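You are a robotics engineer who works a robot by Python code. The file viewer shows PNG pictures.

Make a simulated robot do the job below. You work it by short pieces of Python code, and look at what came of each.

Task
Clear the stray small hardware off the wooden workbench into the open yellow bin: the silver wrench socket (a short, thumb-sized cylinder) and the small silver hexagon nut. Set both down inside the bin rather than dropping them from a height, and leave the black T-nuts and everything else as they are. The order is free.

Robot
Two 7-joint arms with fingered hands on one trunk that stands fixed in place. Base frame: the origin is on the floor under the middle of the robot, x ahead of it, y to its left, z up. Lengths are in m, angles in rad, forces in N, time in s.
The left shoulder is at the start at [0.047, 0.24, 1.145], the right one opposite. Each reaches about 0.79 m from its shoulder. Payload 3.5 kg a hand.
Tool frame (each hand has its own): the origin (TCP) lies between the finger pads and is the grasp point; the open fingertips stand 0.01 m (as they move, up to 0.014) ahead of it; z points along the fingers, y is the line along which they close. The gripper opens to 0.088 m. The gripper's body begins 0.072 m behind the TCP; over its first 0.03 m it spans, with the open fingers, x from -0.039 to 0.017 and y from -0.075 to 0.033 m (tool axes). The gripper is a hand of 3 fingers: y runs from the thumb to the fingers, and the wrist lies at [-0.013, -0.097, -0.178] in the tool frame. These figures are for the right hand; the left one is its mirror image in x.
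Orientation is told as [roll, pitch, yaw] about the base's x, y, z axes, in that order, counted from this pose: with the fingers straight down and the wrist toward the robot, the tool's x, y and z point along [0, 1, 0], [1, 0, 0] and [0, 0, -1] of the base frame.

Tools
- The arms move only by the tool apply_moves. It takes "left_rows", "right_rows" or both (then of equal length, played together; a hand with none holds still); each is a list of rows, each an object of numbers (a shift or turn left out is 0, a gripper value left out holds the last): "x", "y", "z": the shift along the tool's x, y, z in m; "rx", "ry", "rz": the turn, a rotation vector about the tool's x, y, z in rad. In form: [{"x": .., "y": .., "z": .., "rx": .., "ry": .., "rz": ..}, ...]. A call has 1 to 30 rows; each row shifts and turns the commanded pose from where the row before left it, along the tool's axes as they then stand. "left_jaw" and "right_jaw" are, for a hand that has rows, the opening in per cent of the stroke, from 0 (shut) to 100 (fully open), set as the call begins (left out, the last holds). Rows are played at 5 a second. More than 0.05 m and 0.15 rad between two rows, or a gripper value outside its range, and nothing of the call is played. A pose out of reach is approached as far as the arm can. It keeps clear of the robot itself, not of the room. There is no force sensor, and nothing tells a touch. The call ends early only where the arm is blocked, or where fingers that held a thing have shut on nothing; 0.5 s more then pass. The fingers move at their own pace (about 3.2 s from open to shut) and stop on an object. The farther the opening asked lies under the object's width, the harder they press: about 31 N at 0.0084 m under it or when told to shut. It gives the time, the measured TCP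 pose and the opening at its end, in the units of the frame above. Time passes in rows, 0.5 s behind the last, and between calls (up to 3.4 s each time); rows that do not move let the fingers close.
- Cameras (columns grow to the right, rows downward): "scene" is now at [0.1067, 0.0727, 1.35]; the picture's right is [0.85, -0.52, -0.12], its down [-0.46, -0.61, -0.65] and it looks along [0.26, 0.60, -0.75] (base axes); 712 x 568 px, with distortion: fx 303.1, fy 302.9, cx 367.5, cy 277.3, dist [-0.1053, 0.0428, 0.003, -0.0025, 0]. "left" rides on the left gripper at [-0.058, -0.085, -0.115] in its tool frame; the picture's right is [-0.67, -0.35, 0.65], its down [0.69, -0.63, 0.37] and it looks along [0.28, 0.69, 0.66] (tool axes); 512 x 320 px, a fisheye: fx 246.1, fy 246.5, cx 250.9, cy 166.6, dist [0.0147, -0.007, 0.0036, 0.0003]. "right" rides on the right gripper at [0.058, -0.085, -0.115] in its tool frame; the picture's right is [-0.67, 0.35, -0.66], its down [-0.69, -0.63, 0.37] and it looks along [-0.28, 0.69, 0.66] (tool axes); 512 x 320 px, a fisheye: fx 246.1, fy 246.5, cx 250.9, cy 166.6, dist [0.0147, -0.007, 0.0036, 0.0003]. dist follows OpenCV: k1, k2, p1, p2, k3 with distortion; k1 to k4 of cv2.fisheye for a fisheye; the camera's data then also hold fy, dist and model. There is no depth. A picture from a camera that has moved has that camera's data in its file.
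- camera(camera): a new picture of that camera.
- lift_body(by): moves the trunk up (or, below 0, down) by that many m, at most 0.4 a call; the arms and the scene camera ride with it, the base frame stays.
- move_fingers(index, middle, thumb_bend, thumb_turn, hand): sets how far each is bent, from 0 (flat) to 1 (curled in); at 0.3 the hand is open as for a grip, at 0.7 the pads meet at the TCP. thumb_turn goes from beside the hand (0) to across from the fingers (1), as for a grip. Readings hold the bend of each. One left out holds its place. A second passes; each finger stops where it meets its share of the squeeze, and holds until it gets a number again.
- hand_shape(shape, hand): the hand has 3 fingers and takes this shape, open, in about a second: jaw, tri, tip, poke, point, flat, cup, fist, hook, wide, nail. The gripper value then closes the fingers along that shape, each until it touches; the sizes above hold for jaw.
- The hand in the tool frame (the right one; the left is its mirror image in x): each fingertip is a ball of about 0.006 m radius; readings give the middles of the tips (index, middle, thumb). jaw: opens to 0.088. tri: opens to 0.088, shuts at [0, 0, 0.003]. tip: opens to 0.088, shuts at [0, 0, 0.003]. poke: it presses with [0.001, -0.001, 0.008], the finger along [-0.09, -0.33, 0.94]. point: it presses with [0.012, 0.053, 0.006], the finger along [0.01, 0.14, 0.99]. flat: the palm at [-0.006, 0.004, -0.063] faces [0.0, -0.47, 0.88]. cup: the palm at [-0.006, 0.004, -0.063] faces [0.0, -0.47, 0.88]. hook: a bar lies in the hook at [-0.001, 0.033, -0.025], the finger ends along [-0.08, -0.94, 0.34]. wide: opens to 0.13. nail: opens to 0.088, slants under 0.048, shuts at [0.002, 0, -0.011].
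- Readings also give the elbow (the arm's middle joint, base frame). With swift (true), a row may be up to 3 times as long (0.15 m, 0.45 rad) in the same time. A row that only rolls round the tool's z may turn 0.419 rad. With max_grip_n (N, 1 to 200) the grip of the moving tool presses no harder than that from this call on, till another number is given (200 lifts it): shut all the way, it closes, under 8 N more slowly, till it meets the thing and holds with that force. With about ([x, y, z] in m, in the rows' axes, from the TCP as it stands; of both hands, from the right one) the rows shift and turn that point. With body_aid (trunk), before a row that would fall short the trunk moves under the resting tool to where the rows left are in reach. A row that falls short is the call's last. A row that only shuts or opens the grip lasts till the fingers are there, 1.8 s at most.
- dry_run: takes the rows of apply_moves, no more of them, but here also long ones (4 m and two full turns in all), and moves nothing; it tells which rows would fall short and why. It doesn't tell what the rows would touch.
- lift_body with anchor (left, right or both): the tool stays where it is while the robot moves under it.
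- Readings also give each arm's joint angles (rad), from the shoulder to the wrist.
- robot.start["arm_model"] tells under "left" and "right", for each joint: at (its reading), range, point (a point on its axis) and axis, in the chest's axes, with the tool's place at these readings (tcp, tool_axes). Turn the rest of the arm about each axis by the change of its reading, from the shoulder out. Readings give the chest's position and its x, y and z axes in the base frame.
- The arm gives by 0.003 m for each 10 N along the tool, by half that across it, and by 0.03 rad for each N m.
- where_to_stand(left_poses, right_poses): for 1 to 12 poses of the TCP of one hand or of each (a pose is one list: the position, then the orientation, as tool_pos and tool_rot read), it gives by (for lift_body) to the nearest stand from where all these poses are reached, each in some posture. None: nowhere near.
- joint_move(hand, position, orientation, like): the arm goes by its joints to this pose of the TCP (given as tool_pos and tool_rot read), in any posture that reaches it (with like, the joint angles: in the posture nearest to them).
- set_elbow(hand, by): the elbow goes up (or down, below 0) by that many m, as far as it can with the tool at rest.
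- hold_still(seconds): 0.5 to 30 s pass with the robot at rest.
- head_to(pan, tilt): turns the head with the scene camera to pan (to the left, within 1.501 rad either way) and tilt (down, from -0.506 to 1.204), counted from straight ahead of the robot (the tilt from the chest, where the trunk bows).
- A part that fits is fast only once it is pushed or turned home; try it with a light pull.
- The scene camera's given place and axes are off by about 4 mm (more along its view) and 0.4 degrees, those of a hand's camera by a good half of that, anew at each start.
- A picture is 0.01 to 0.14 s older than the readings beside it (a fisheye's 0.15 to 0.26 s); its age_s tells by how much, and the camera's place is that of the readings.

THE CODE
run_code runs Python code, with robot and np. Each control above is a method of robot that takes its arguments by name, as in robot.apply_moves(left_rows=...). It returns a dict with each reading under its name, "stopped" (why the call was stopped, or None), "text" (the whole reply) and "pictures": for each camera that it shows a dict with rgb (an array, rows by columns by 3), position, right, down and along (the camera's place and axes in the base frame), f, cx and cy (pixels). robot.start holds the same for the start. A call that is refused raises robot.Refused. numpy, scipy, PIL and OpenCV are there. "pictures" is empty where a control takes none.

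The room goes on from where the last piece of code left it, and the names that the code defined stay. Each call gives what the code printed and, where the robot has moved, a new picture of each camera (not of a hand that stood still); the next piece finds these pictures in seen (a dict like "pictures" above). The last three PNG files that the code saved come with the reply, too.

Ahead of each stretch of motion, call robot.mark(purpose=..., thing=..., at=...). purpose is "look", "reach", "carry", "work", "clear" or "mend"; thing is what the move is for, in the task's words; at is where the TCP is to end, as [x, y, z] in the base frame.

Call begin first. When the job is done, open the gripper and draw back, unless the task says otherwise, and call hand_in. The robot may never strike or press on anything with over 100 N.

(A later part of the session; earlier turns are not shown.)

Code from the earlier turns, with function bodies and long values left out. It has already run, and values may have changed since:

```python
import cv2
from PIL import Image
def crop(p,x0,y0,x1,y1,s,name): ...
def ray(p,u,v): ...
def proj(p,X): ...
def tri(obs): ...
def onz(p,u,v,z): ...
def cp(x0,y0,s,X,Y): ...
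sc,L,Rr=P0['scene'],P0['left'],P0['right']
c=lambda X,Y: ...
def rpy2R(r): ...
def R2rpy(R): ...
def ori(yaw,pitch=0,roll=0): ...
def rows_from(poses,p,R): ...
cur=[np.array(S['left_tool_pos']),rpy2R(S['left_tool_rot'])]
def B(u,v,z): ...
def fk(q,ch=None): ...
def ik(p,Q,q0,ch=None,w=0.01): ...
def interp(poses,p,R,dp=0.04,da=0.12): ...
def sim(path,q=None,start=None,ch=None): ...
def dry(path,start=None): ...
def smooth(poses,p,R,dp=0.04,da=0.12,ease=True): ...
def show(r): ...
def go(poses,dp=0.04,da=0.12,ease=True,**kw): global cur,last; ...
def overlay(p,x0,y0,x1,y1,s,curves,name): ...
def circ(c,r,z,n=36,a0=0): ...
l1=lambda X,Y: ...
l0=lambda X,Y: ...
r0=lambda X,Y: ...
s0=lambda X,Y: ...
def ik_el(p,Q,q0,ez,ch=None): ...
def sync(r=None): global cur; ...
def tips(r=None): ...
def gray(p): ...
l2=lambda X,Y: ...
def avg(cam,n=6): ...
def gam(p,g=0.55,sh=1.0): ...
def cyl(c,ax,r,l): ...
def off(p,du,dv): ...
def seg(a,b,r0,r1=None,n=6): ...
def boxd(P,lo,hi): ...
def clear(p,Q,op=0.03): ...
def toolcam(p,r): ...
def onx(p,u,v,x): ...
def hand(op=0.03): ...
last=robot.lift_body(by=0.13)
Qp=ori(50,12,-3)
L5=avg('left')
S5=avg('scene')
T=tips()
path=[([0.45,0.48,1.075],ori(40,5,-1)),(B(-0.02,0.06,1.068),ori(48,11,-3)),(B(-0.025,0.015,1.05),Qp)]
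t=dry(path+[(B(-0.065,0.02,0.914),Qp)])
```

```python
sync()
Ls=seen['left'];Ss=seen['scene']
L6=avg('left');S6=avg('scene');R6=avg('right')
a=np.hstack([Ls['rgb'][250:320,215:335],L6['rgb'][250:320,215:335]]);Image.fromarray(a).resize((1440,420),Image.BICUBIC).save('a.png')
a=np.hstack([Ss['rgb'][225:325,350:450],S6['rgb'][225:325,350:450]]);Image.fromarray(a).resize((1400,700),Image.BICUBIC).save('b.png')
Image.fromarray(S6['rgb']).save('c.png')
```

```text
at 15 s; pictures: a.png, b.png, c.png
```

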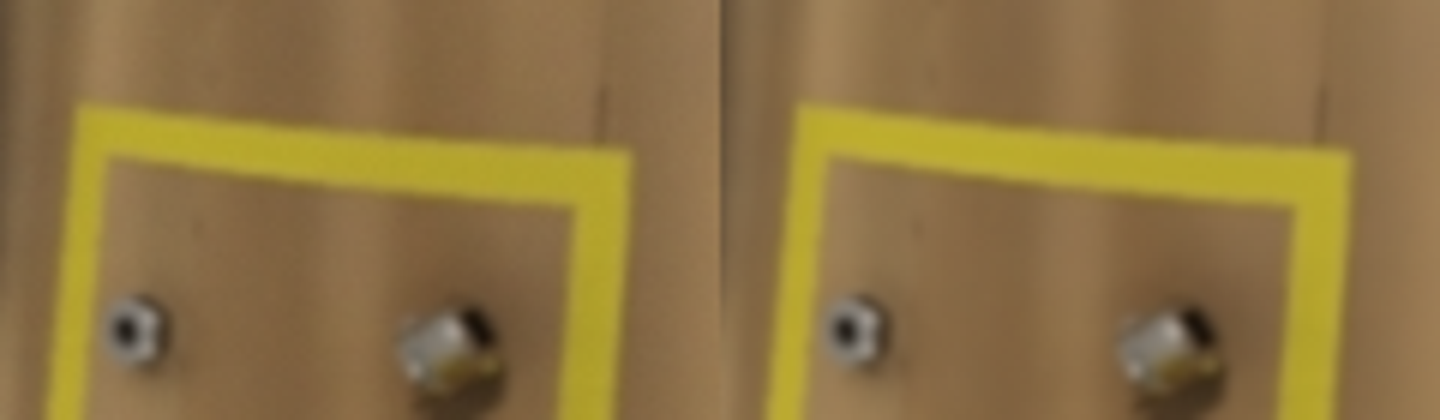

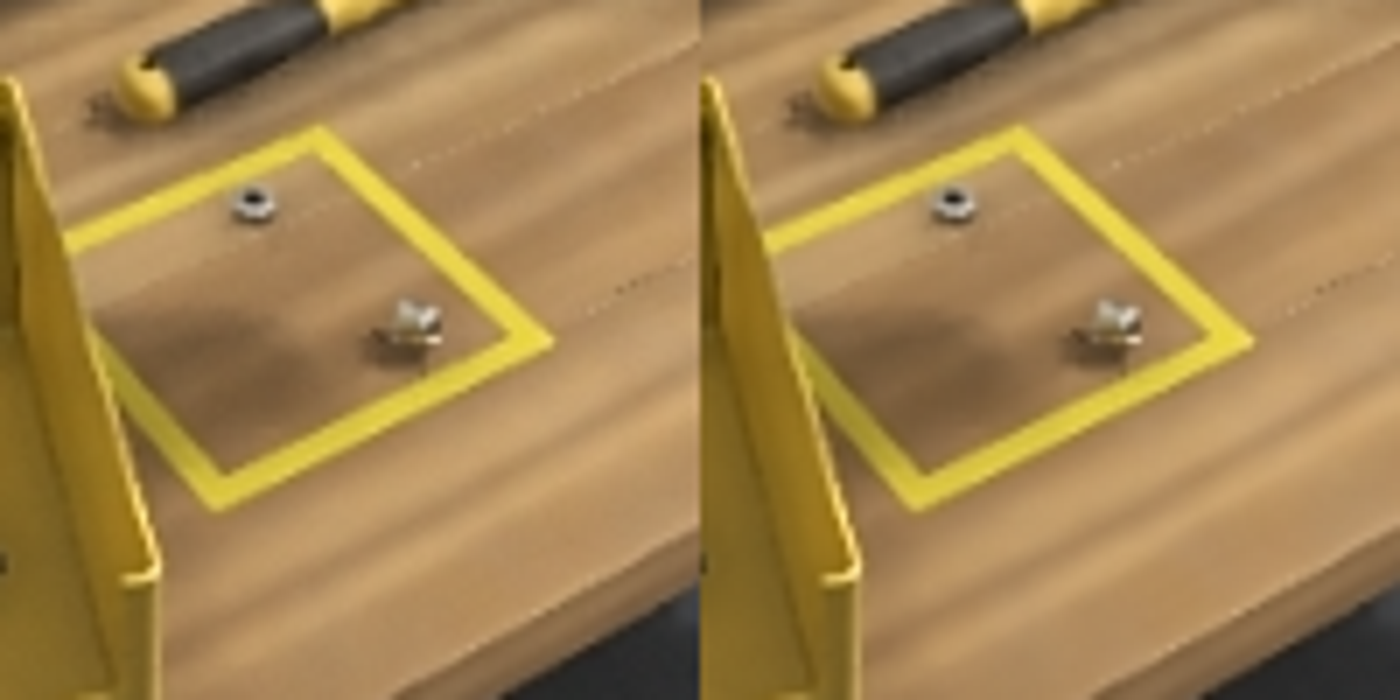

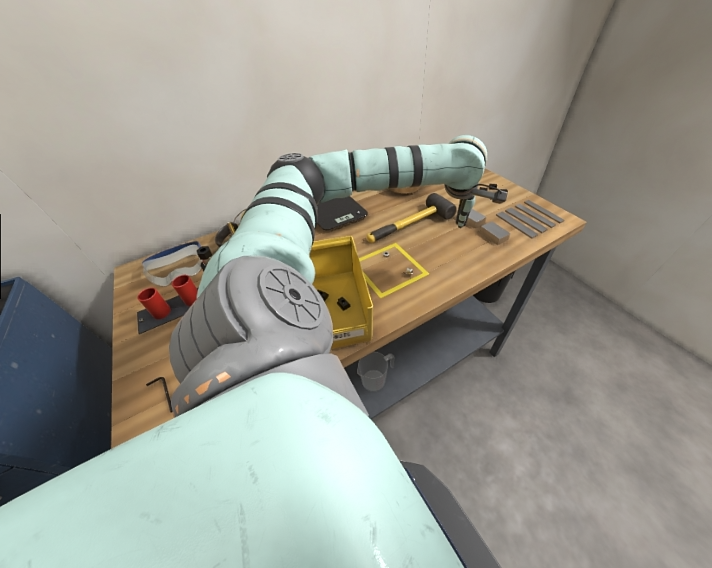

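```python
r6=last
l6=lambda X,Y:(L6,*cp(215,250,6,X,Y));s6=lambda X,Y:(S6,*cp(350,225,7,X,Y))
print('sq FR',tri([l6(633,152),s6(555,342)]),tri([l6(633,152),(L,*cp(200,100,4,500,450))]),tri([l6(633,152),(sc,*cp(340,160,6,572,347))]))
print('sq BR',tri([l6(79,102),s6(321,123)]),tri([l6(79,102),(sc,*cp(340,160,6,332,171))]))
print('nut',tri([l6(126,329),s6(254,198)]),tri([l6(126,329),(sc,*cp(372,190,32,375,318))]))
print('sock',tri([l6(448,352),s6(412,325)]))
def top(p,c,z,half,n=800,name='a.png',curves=[]):
    xs=np.linspace(c[0]-half,c[0]+half,n);ys=np.linspace(c[1]+half,c[1]-half,n)
    X,Y=np.meshgrid(xs,ys);uv=proj(p,np.c_[X.ravel(),Y.ravel(),np.full(n*n,z)]).reshape(n,n,2).astype(np.float32)
    im=cv2.remap(p['rgb'],uv[...,0],uv[...,1],cv2.INTER_CUBIC)
    for k in np.arange(-10,11)*0.01:
        for j in np.arange(-10,11)*0.01:
            cv2.circle(im,(int((k+half)/2/half*n),int((j+half)/2/half*n)),2,(0,0,255) if abs(k)+abs(j)>1e-6 else (255,0,0),-1)
    Image.fromarray(im).save(name)
top(gam(L6,.8,.7),(0.43,0.52),0.91,0.03,name='a.png');crop(gam(S6,.8,.3),396,259,422,285,32,'b.png');top(gam(L6,.8,.7),(0.424,0.62),0.908,0.02,name='c.png')
print(L6['position'])
```

```text
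sq FR (array([0.4795, 0.4885, 0.9053]), [0.0015, 0.0015]) (array([0.48  , 0.4867, 0.9064]), [0.0001, 0.0001]) (array([0.4793, 0.4883, 0.9053]), [0.0014, 0.0014])
sq BR (array([0.48  , 0.6491, 0.9025]), [0.0021, 0.0021]) (array([0.4796, 0.6484, 0.9029]), [0.0019, 0.0019])
nut (array([0.4235, 0.6172, 0.91  ]), [0.0015, 0.0015]) (array([0.4231, 0.6176, 0.9099]), [0.0017, 0.0017])
sock (array([0.4341, 0.5235, 0.9109]), [0.0002, 0.0002])
[0.4928 0.3631 1.1949]
at 15 s; pictures: a.png, b.png, c.png
```

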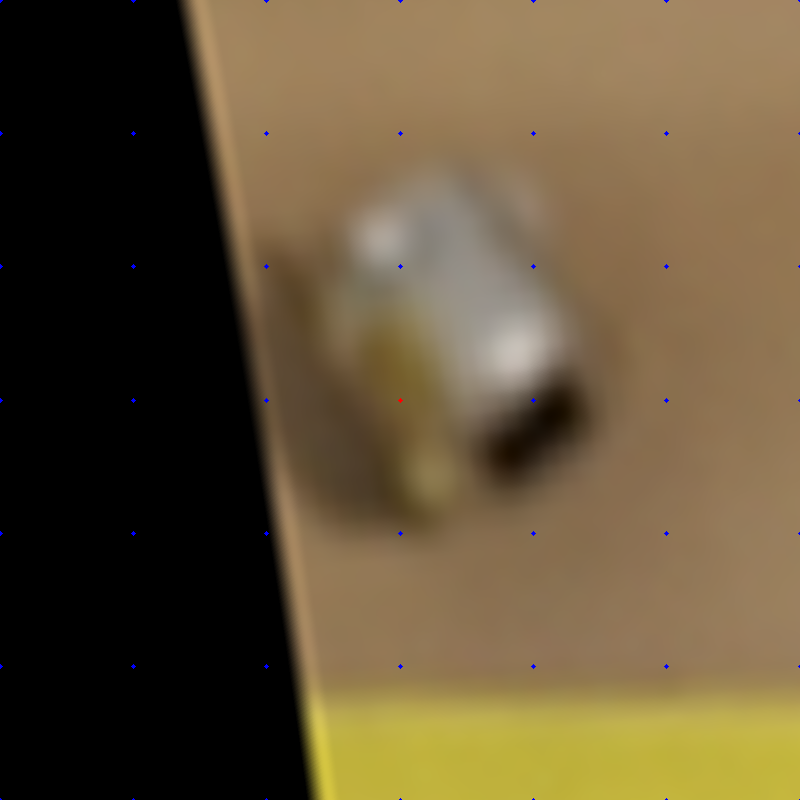

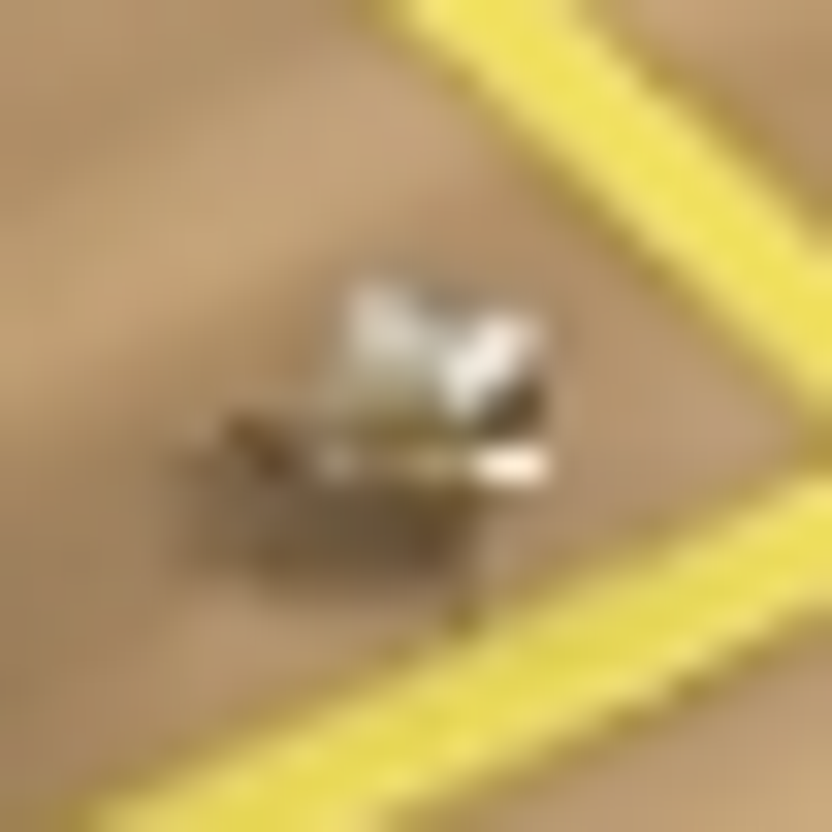

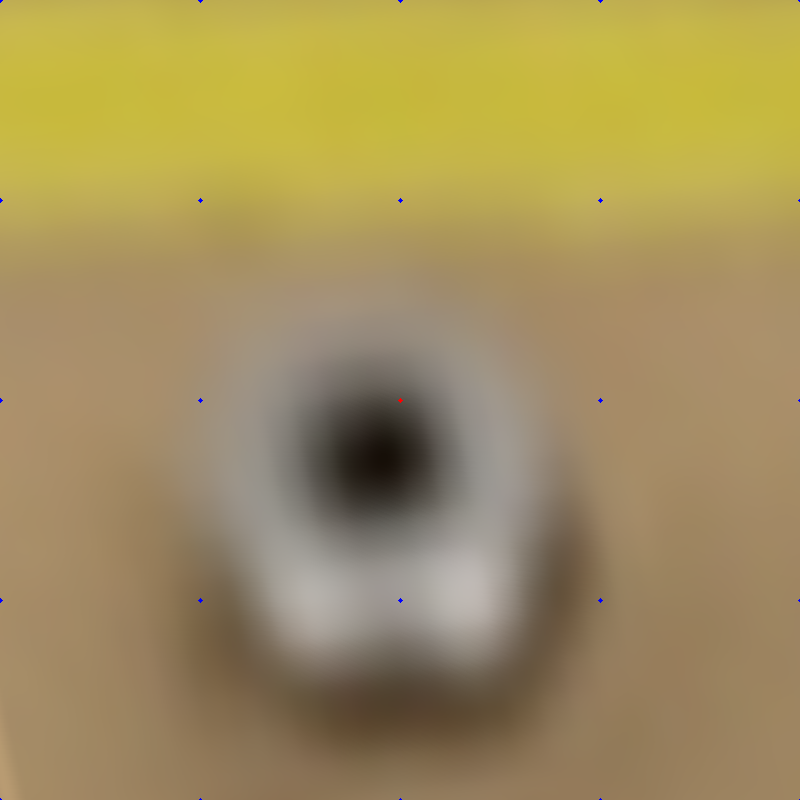

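```python
for y in (122,130,-58):
    G=ori(y)
    print(y,dry([([0.434,0.524,0.96],G),([0.434,0.524,0.912],G),([0.434,0.524,1.06],G),(B(-0.025,0.015,1.06),Qp),(B(-0.065,0.02,0.914),Qp)]))
for a in (122,):
  ax=[np.cos(np.radians(a)),np.sin(np.radians(a)),0]
  C=cyl([0.4338,0.5237,0.9115],ax,0.009,0.0135)
  overlay(gam(L6,.8,.7),272,290,308,320,26,C,'a.png');overlay(gam(S6,.8,.3),396,259,422,285,32,C,'b.png')
```

```text
122 every row is in reach
130 every row is in reach
-58 every row is in reach
at 15 s; pictures: scene, a.png, b.png
```

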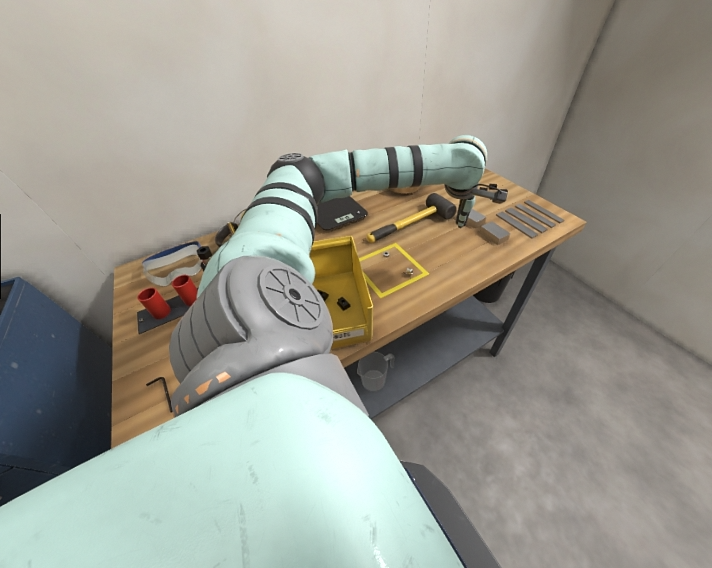

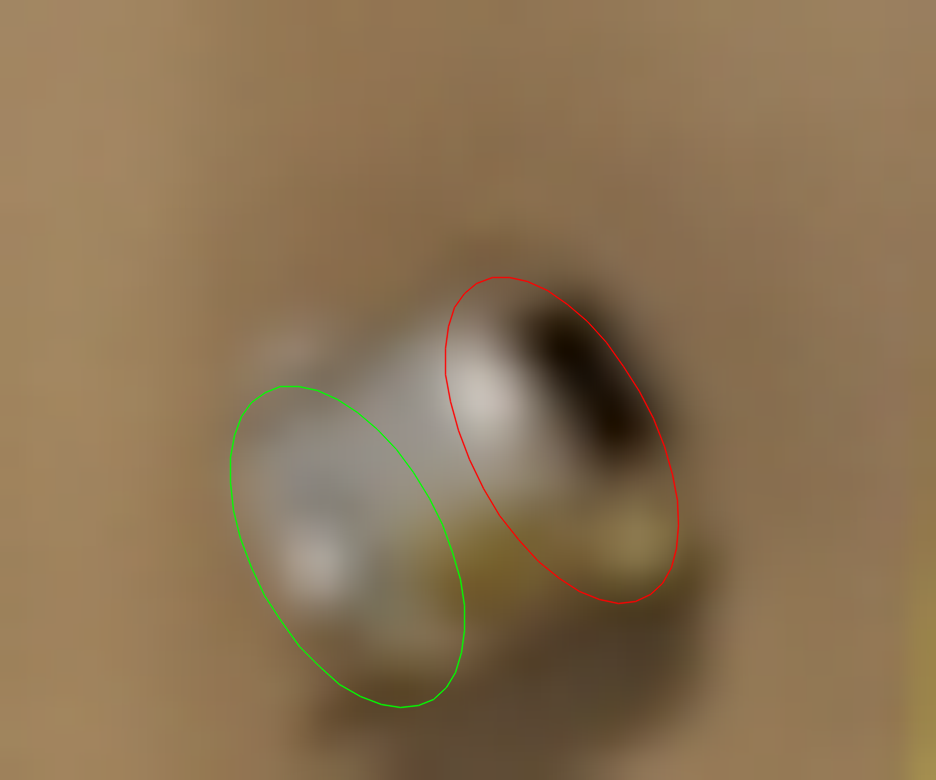

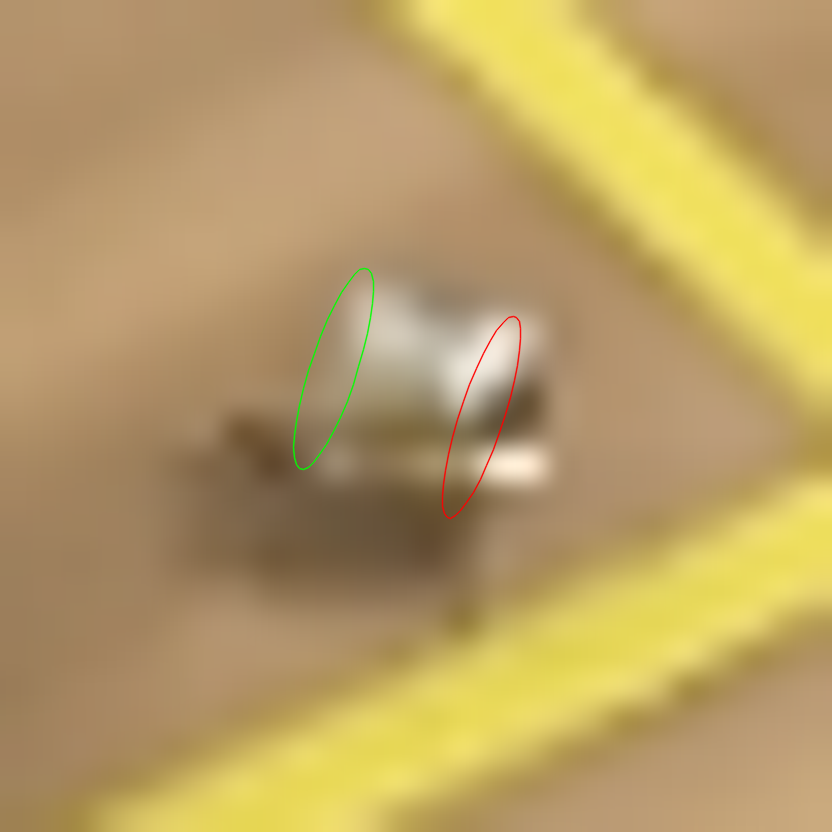

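```python
G=ori(122)
robot.mark(purpose='mend',thing='silver wrench socket',at=[0.434,0.524,0.914])
last=robot.hand_shape(shape='tip',hand='left');show(last);sync()
r=go([([0.445,0.516,1.0],ori(108)),([0.434,0.524,0.955],G)],dp=0.035,da=0.14,left_jaw=45)
L7=avg('left');S7=avg('scene');r7=last;T=tips()
overlay(gam(L7,.8,.7),240,170,330,270,10,C+[T[i:i+1] for i in range(3)],'a.png')
u,v=proj(L7,[0.4338,0.5237,0.9115])[0].astype(int);print(u,v)
crop(gam(L7,.8,.7),u-22,v-22,u+22,v+22,20,'b.png')
```

```text
stopped None
time_s 15.7
left_tool_pos [0.5242, 0.4557, 1.0741]
left_tool_rot [-0.014, 0.054, 0.626]
left_opening 0.0755
left_fingertips [[-0.0018, 0.0467, 0.0026], [0.0085, -0.005, -0.0365], [0.0003, -0.0472, 0.0019]]
left_bend [0.33, 0.91, 0.36, 0.98]
left_joint angles [0.803, 1.333, -0.726, 1.62, 1.401, -1.534, 1.574]
left_elbow [0.1695, 0.5053, 1.261]
chest position [-0.0183, 0.0008, 1.2802]
rows 13 aim [0.434 0.524 0.955] [0.    0.    2.129]
stopped None
time_s 19.0
left_tool_pos [0.4365, 0.5256, 0.9551]
left_tool_rot [-0.005, 0.004, 2.13]
left_opening 0.0395
left_fingertips [[0.0003, 0.0265, 0.0026], [0.0079, -0.0031, -0.0406], [0.0001, -0.0274, 0.0029]]
left_bend [0.52, 0.93, 0.52, 1.0]
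left_joint angles [1.48, 1.162, -2.138, 1.292, 2.047, -1.574, 3.014]
left_elbow [0.2529, 0.446, 1.3188]
chest position [-0.0192, 0.0027, 1.279]
296 228
at 19 s; pictures: scene, left, a.png, b.png
```

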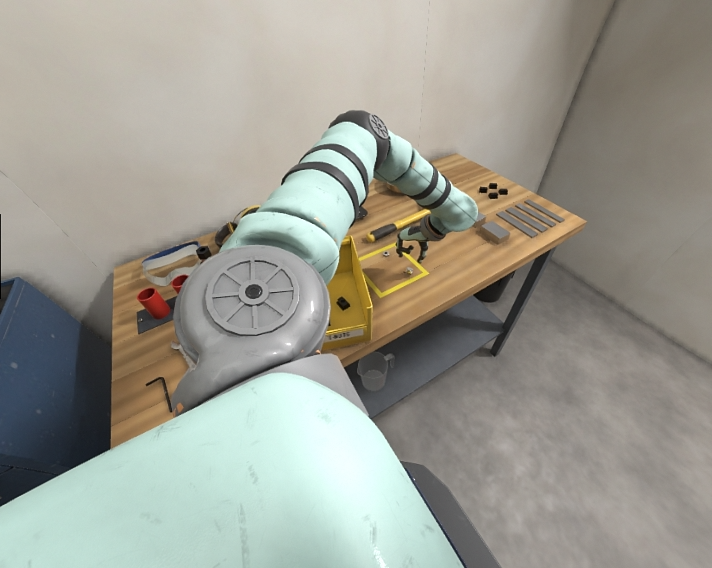

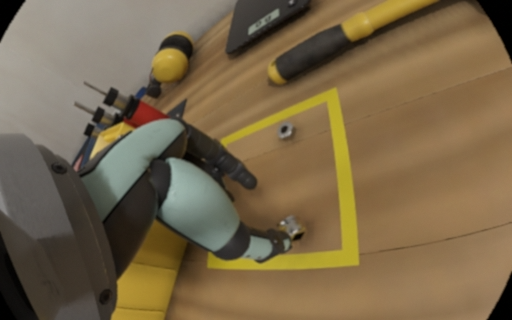

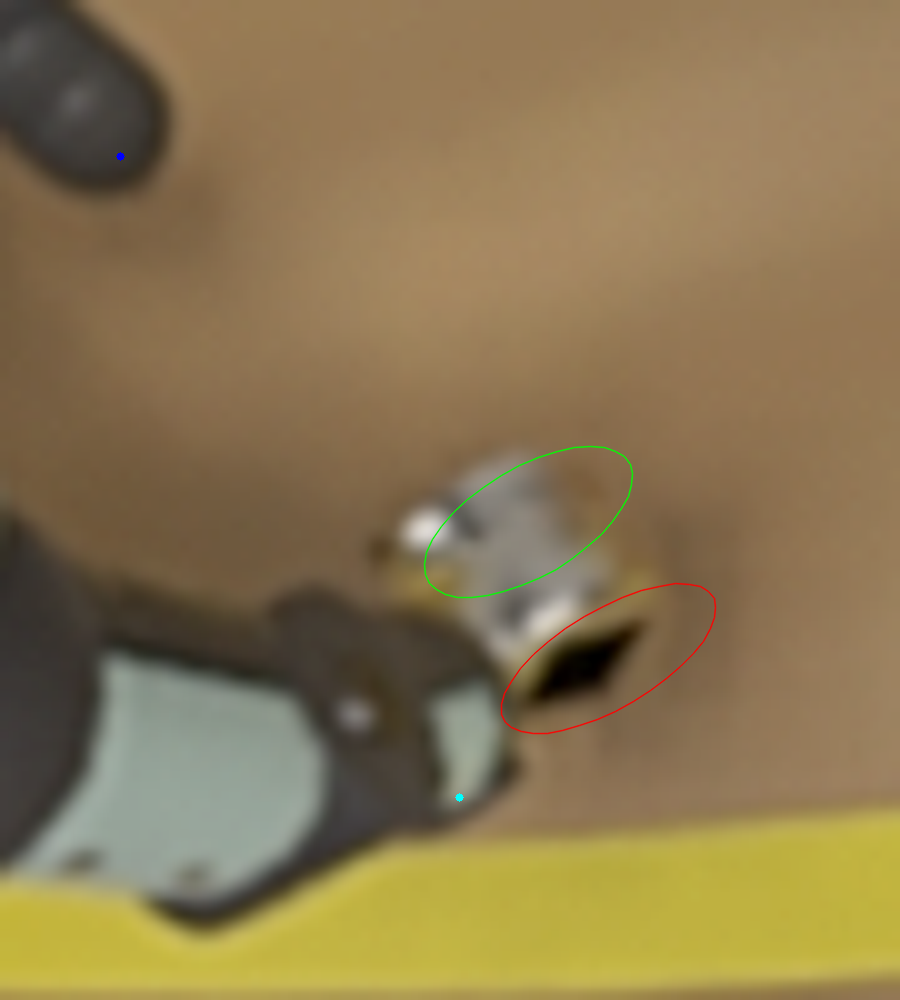

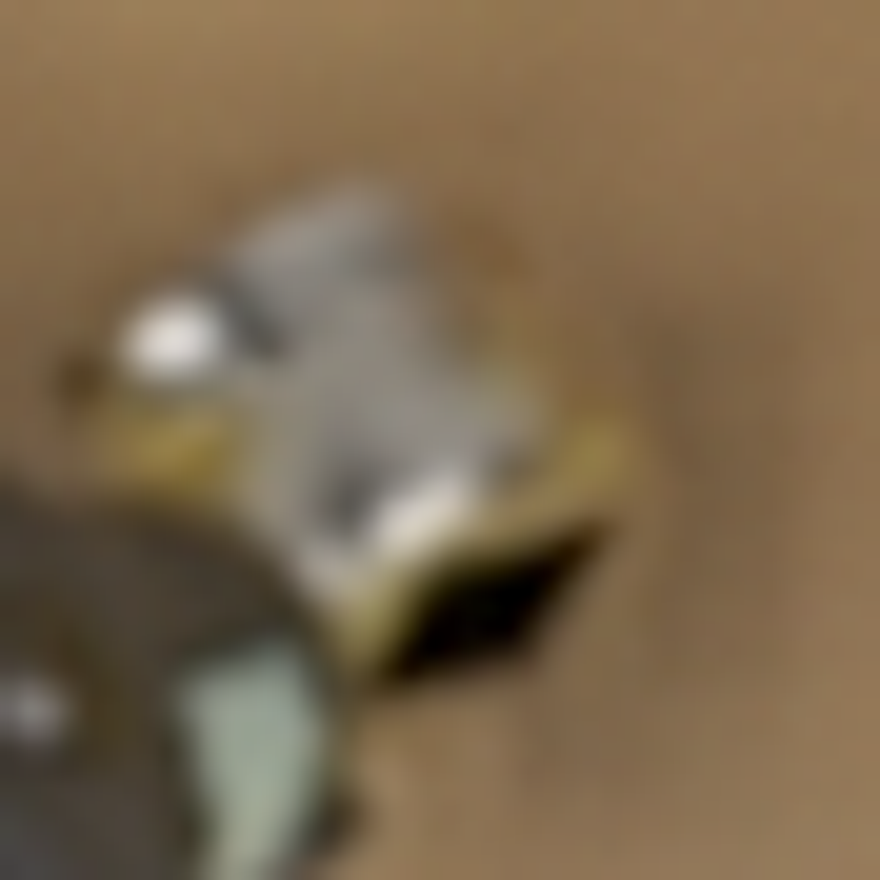

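```python
from scipy.ndimage import map_coordinates
def edges(p,zb=0.903,c=(0.40,0.568),h=0.08,w=0.012,skip=None):
    im=p['rgb'].astype(float);Y=im[...,1]-im[...,2]
    out=[]
    for side,(n,t) in enumerate([((1,0),(0,1)),((0,1),(1,0)),((-1,0),(0,1)),((0,-1),(1,0))]):
        n=np.array(n);t=np.array(t)
        for a in np.linspace(-0.06,0.06,25):
            ss=np.linspace(-0.014,0.014,57)
            W=np.c_[np.array(c)+a*t+np.outer(h-w/2+ss,n),np.full(57,zb)];uv=proj(p,W)
            if (uv<2).any() or (uv[:,0]>im.shape[1]-3).any() or (uv[:,1]>im.shape[0]-3).any(): continue
            y=map_coordinates(Y,[uv[:,1],uv[:,0]],order=1)
            if y.max()<85 or not(22<y[0]<60 and 22<y[-1]<60): continue
            k=np.clip((y-55)/(y.max()-55),0,1);wd=k.sum()*0.0005
            if not 0.008<wd<0.014: continue
            s=(k*np.arange(57)).sum()/k.sum()
            out.append((side,np.interp(s,np.arange(57),uv[:,0]),np.interp(s,np.arange(57),uv[:,1])))
    return np.array(out)
def fitsq(p,zb=0.903):
    E=edges(p,zb);W=np.array([onz(p,u,v,zb) for _,u,v in E]);o=[]
    for s in range(4):
        k=W[E[:,0]==s]
        if len(k)>3:
            i=s%2;f=np.polyfit(k[:,1-i]-(0.568,0.40)[i],k[:,i],1);o.append((s,len(k),round(f[1],4),round(f[0],4)))
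    return o
for n,p in [('L',L),('L6',L6),('L7',L7),('sc',sc),('S6',S6),('S7',S7)]: print(n,fitsq(p))
crop(L7,190,70,380,290,5,'a.png')
overlay(gam(S7,.8,.3),385,225,445,285,15,C+[T[i:i+1] for i in range(3)],'b.png')
hole=cp(274,206,20,497,608)
for z in (0.909,0.911,0.913):print(onz(L7,*hole,z))
```

```text
L [(0, 20, np.float64(0.4756), np.float64(-0.0021)), (1, 7, np.float64(0.6407), np.float64(0.0107)), (2, 18, np.float64(0.3286), np.float64(-0.0107)), (3, 25, np.float64(0.4937), np.float64(0.0016))]
L6 [(0, 25, np.float64(0.4739), np.float64(-0.0027)), (1, 12, np.float64(0.6399), np.float64(0.0008)), (3, 7, np.float64(0.4944), np.float64(0.0))]
L7 [(0, 25, np.float64(0.4718), np.float64(-0.011)), (1, 21, np.float64(0.6448), np.float64(0.0122)), (3, 9, np.float64(0.4993), np.float64(0.012))]
sc [(0, 25, np.float64(0.4743), np.float64(-0.0094)), (1, 18, np.float64(0.6442), np.float64(0.0113)), (2, 13, np.float64(0.3266), np.float64(-0.008)), (3, 18, np.float64(0.4972), np.float64(0.0078))]
S6 [(0, 25, np.float64(0.4747), np.float64(-0.0091)), (1, 17, np.float64(0.644), np.float64(0.008)), (2, 6, np.float64(0.327), np.float64(-0.0011)), (3, 25, np.float64(0.4966), np.float64(0.0097))]
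S7 [(0, 17, np.float64(0.4735), np.float64(-0.0162)), (1, 17, np.float64(0.6432), np.float64(0.007)), (2, 4, np.float64(0.327), np.float64(0.002)), (3, 25, np.float64(0.4962), np.float64(0.0062))]
[0.4341 0.5184 0.909 ]
[0.4352 0.518  0.911 ]
[0.4364 0.5176 0.913 ]
at 19 s; pictures: a.png, b.png
```

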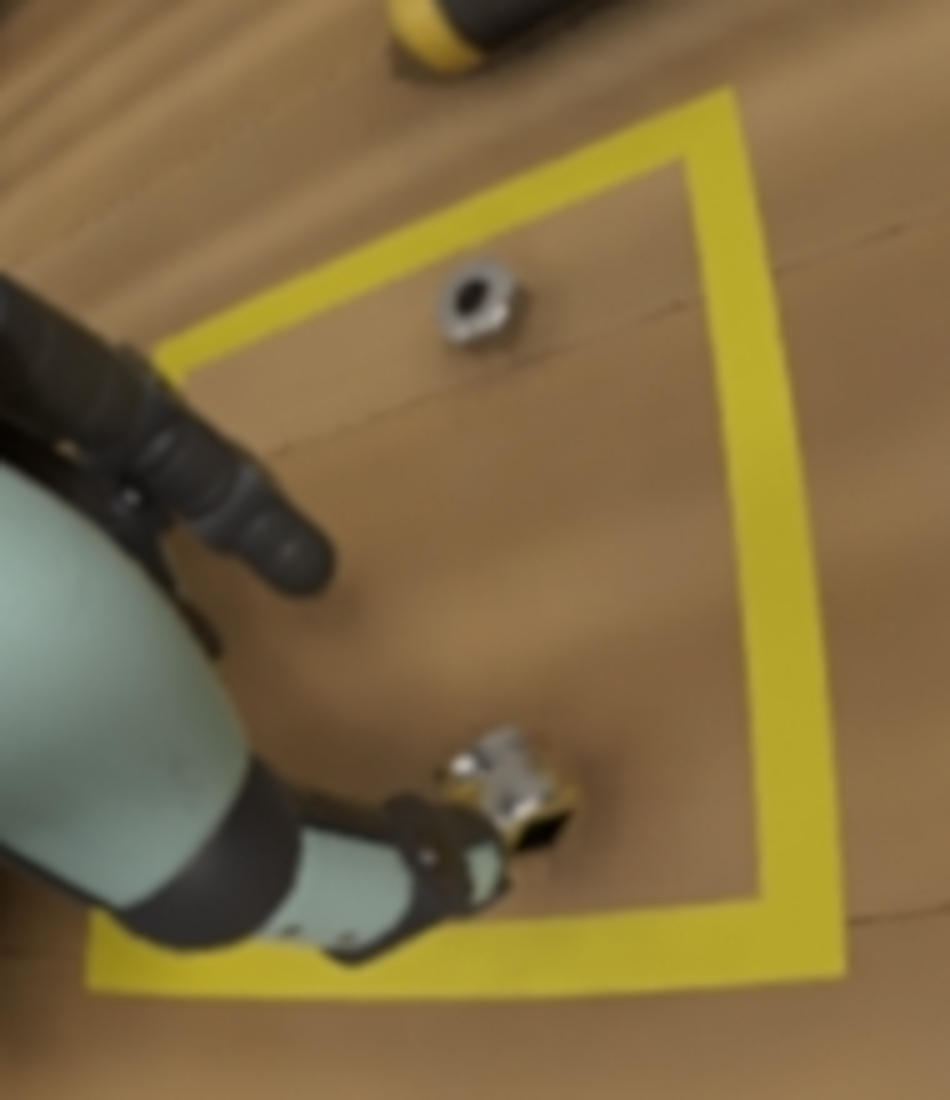

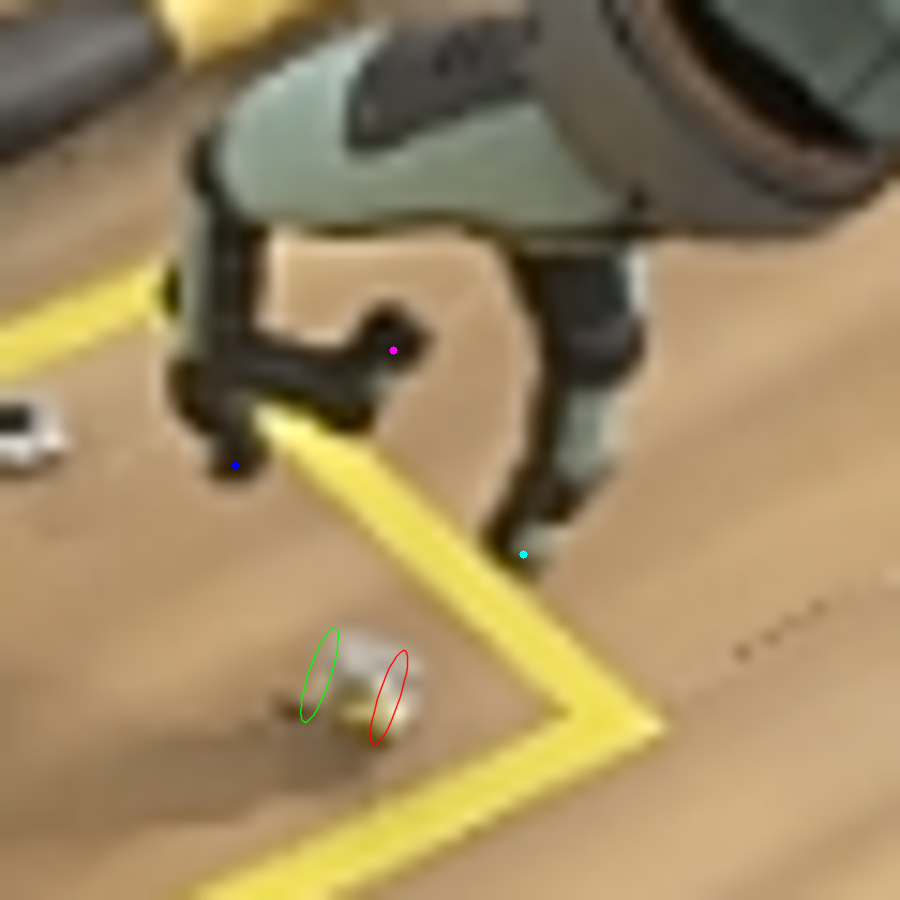

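```python
H=onz(L7,hole[0]+1.3,hole[1]+2.0,0.909)
G=ori(122)
ctr=H+G[:,1]*0.0065
print(H,ctr,onz(S7,*cp(385,225,15,367+3,690+10),0.909))
tgt=np.r_[ctr[:2],0.912]
sync()
r=go([(tgt,G)],dp=0.014,left_jaw=42)
L8=avg('left');S8=avg('scene');r8=last;T=tips()
C=cyl(ctr,G[:,1],0.009,0.013)
overlay(off(gam(L8,.8,.7),-1.3,-2),225,165,315,265,10,C+[T[i:i+1] for i in (0,2)]+[T[[0,2]]],'a.png')
overlay(off(gam(S8,.8,.3),-.2,-.7),385,240,435,290,18,C+[T[i:i+1] for i in (0,2)]+[T[[0,2]]],'b.png')
```

```text
[0.4352 0.5168 0.909 ] [0.43175552 0.52231231 0.909     ] [0.4357 0.5211 0.909 ]
rows 6 aim [0.4318 0.5223 0.912 ] [0.    0.    2.129]
stopped None
time_s 20.7
left_tool_pos [0.429, 0.5224, 0.9126]
left_tool_rot [0.002, -0.005, 2.128]
left_opening 0.037
left_fingertips [[0.0001, 0.0232, 0.0026], [0.008, -0.0029, -0.039], [0.0003, -0.0256, 0.0037]]
left_bend [0.53, 0.93, 0.55, 1.0]
left_joint angles [1.379, 1.091, -2.126, 1.222, 2.012, -1.503, 3.009]
left_elbow [0.262, 0.4374, 1.2918]
chest position [-0.0191, 0.0025, 1.2792]
at 21 s; pictures: scene, left, a.png, b.png
```

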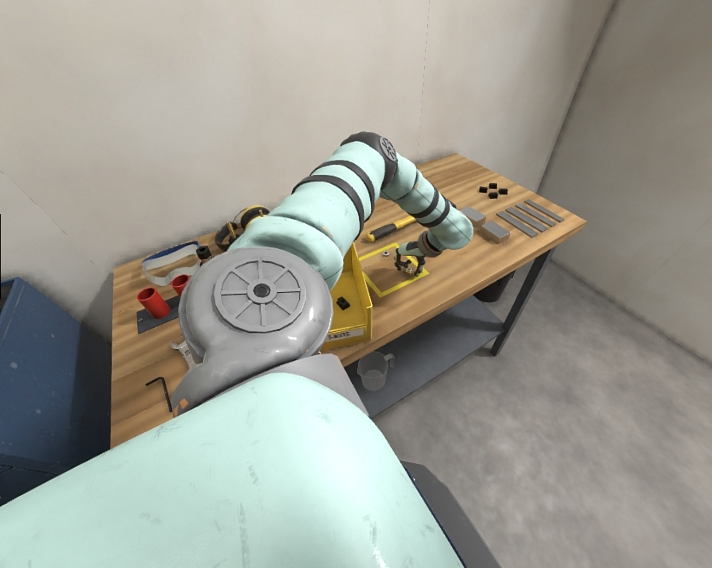

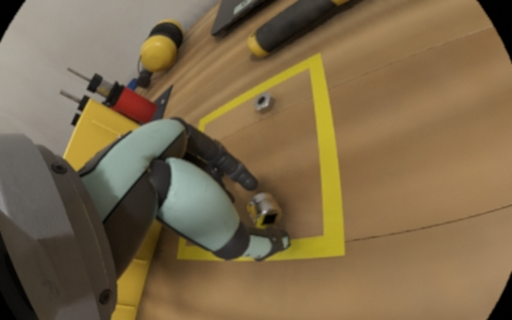

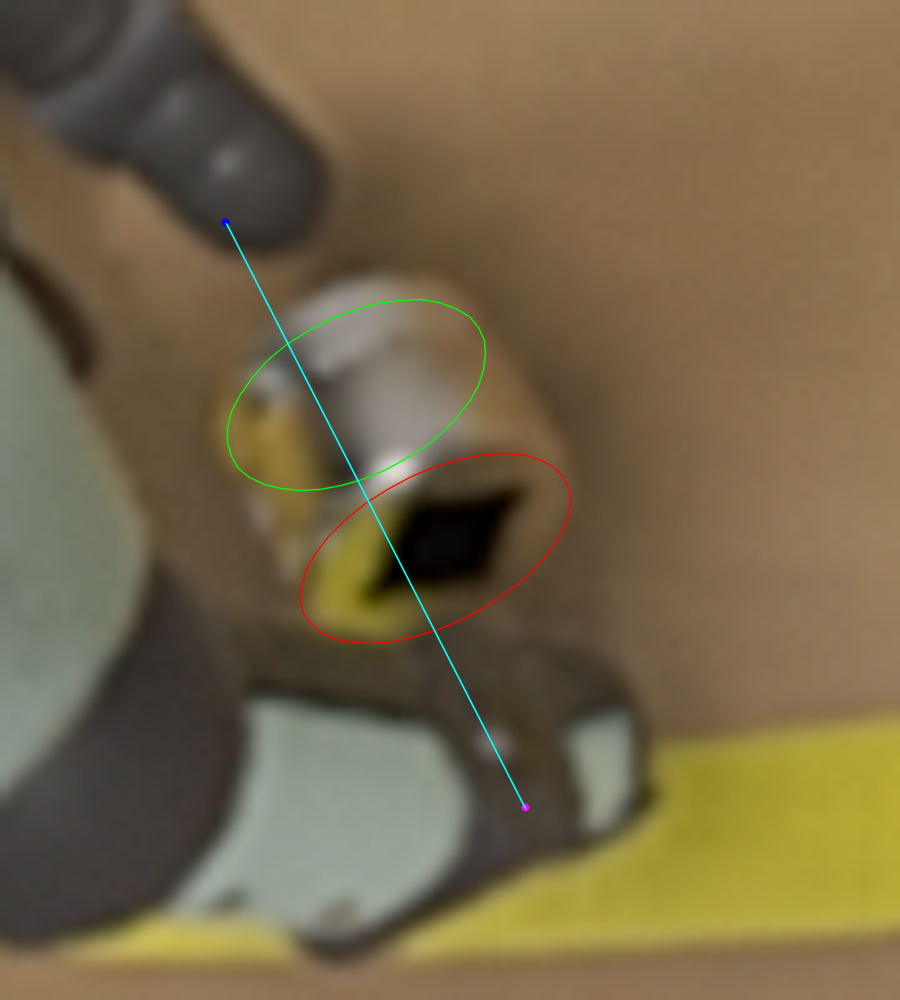

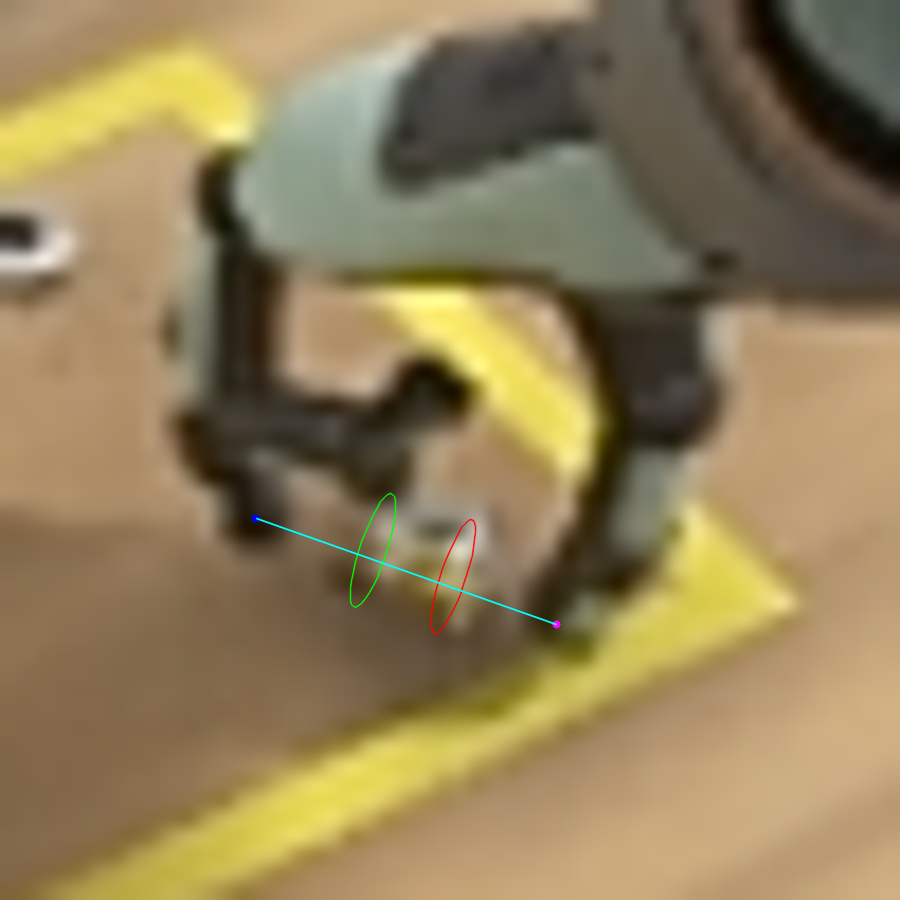

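```python
rows=[{'x':-0.001,'y':-0.0005}]+[{}]*7
last=robot.apply_moves(left_rows=rows,left_jaw=0,max_grip_n=6);show(last);cur[0]=cur[0]+G@np.array([-.001,-.0005,0])
L9=avg('left');S9=avg('scene');T=tips()
overlay(gam(L9,.7,.7),225,165,315,265,10,[],'a.png')
overlay(gam(S9,.8,.3),385,240,435,290,18,[],'b.png')
```

```text
stopped None
time_s 22.5
left_tool_pos [0.4295, 0.5224, 0.9124]
left_tool_rot [0.002, -0.005, 2.128]
left_opening 0.0177
left_fingertips [[-0.0004, 0.0122, 0.0023], [0.0078, -0.0032, -0.0448], [0.0003, -0.0132, 0.0025]]
left_bend [0.65, 0.97, 0.63, 1.0]
left_joint angles [1.379, 1.091, -2.126, 1.22, 2.012, -1.503, 3.007]
left_elbow [0.262, 0.4374, 1.2918]
chest position [-0.0192, 0.0024, 1.2791]
at 23 s; pictures: scene, left, a.png, b.png
```

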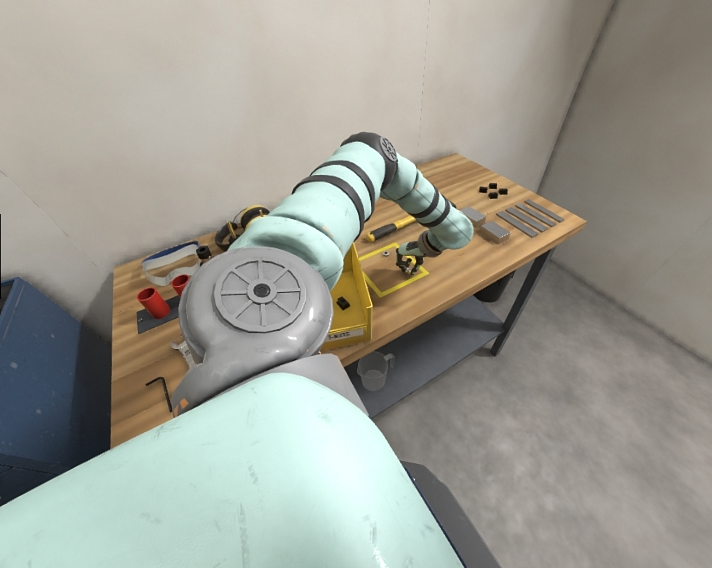

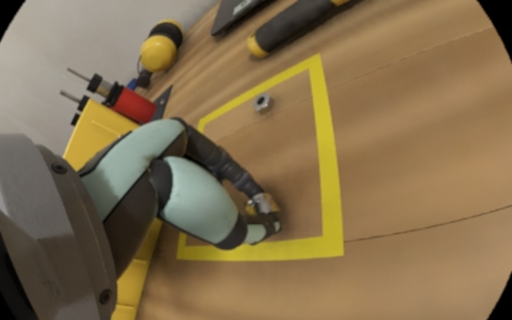

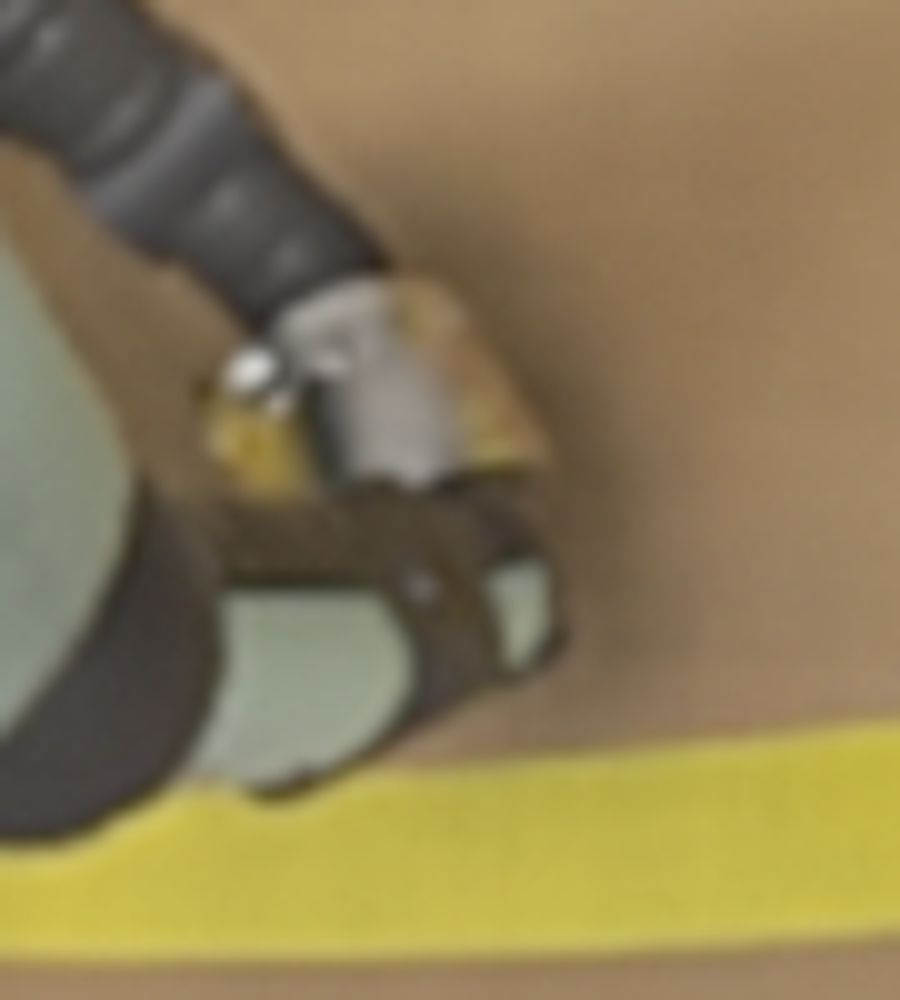

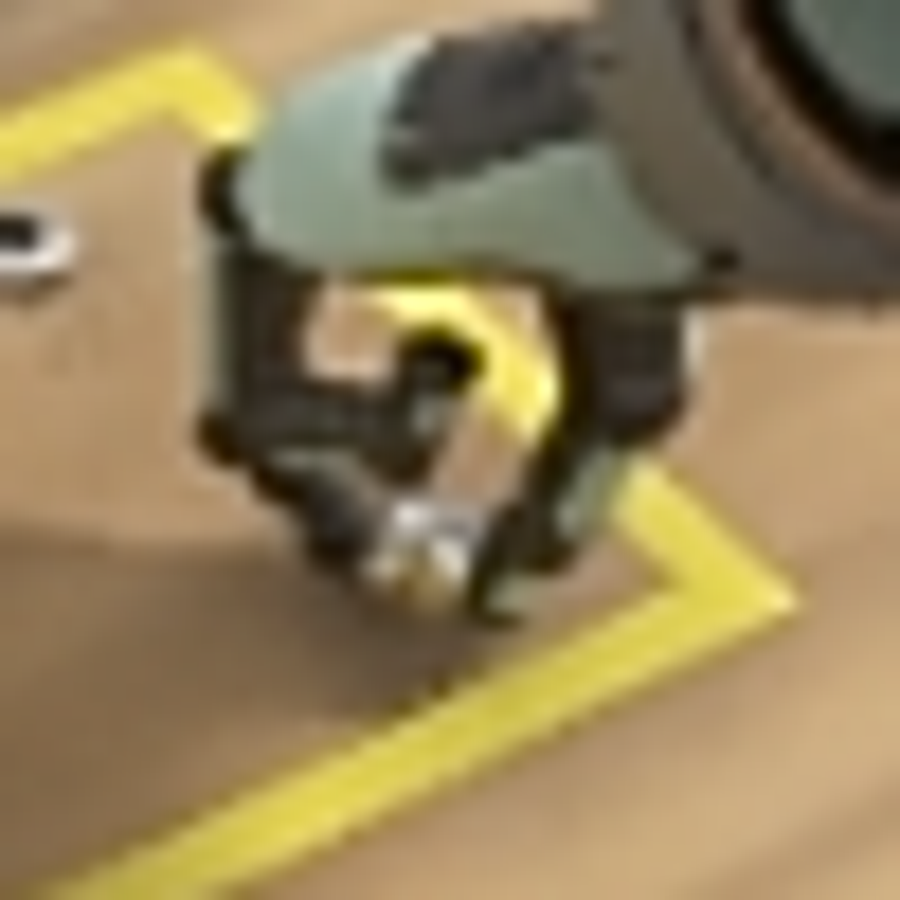

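```python
robot.mark(purpose='carry',thing='silver wrench socket',at=B(-0.065,0.02,0.915).round(3).tolist())
r=go([(cur[0]+[0,0,0.04],G)],dp=0.01)
L10=avg('left');S10=avg('scene')
overlay(gam(L10,.7,.7),225,165,315,265,8,[],'a.png')
overlay(gam(S10,.8,.3),385,225,440,285,14,[],'b.png')
```

```text
rows 7 aim [0.4329 0.5224 0.952 ] [0.    0.    2.129]
stopped None
time_s 24.4
left_tool_pos [0.4324, 0.5237, 0.9507]
left_tool_rot [0.002, -0.005, 2.128]
left_opening 0.0178
left_fingertips [[-0.0004, 0.012, 0.0022], [0.0069, -0.0019, -0.0488], [0.0003, -0.0132, 0.0025]]
left_bend [0.65, 1.0, 0.63, 1.0]
left_joint angles [1.489, 1.147, -2.182, 1.299, 2.056, -1.546, 3.014]
left_elbow [0.2563, 0.445, 1.3218]
chest position [-0.0181, 0.0017, 1.2813]
at 24 s; pictures: scene, left, a.png, b.png
```

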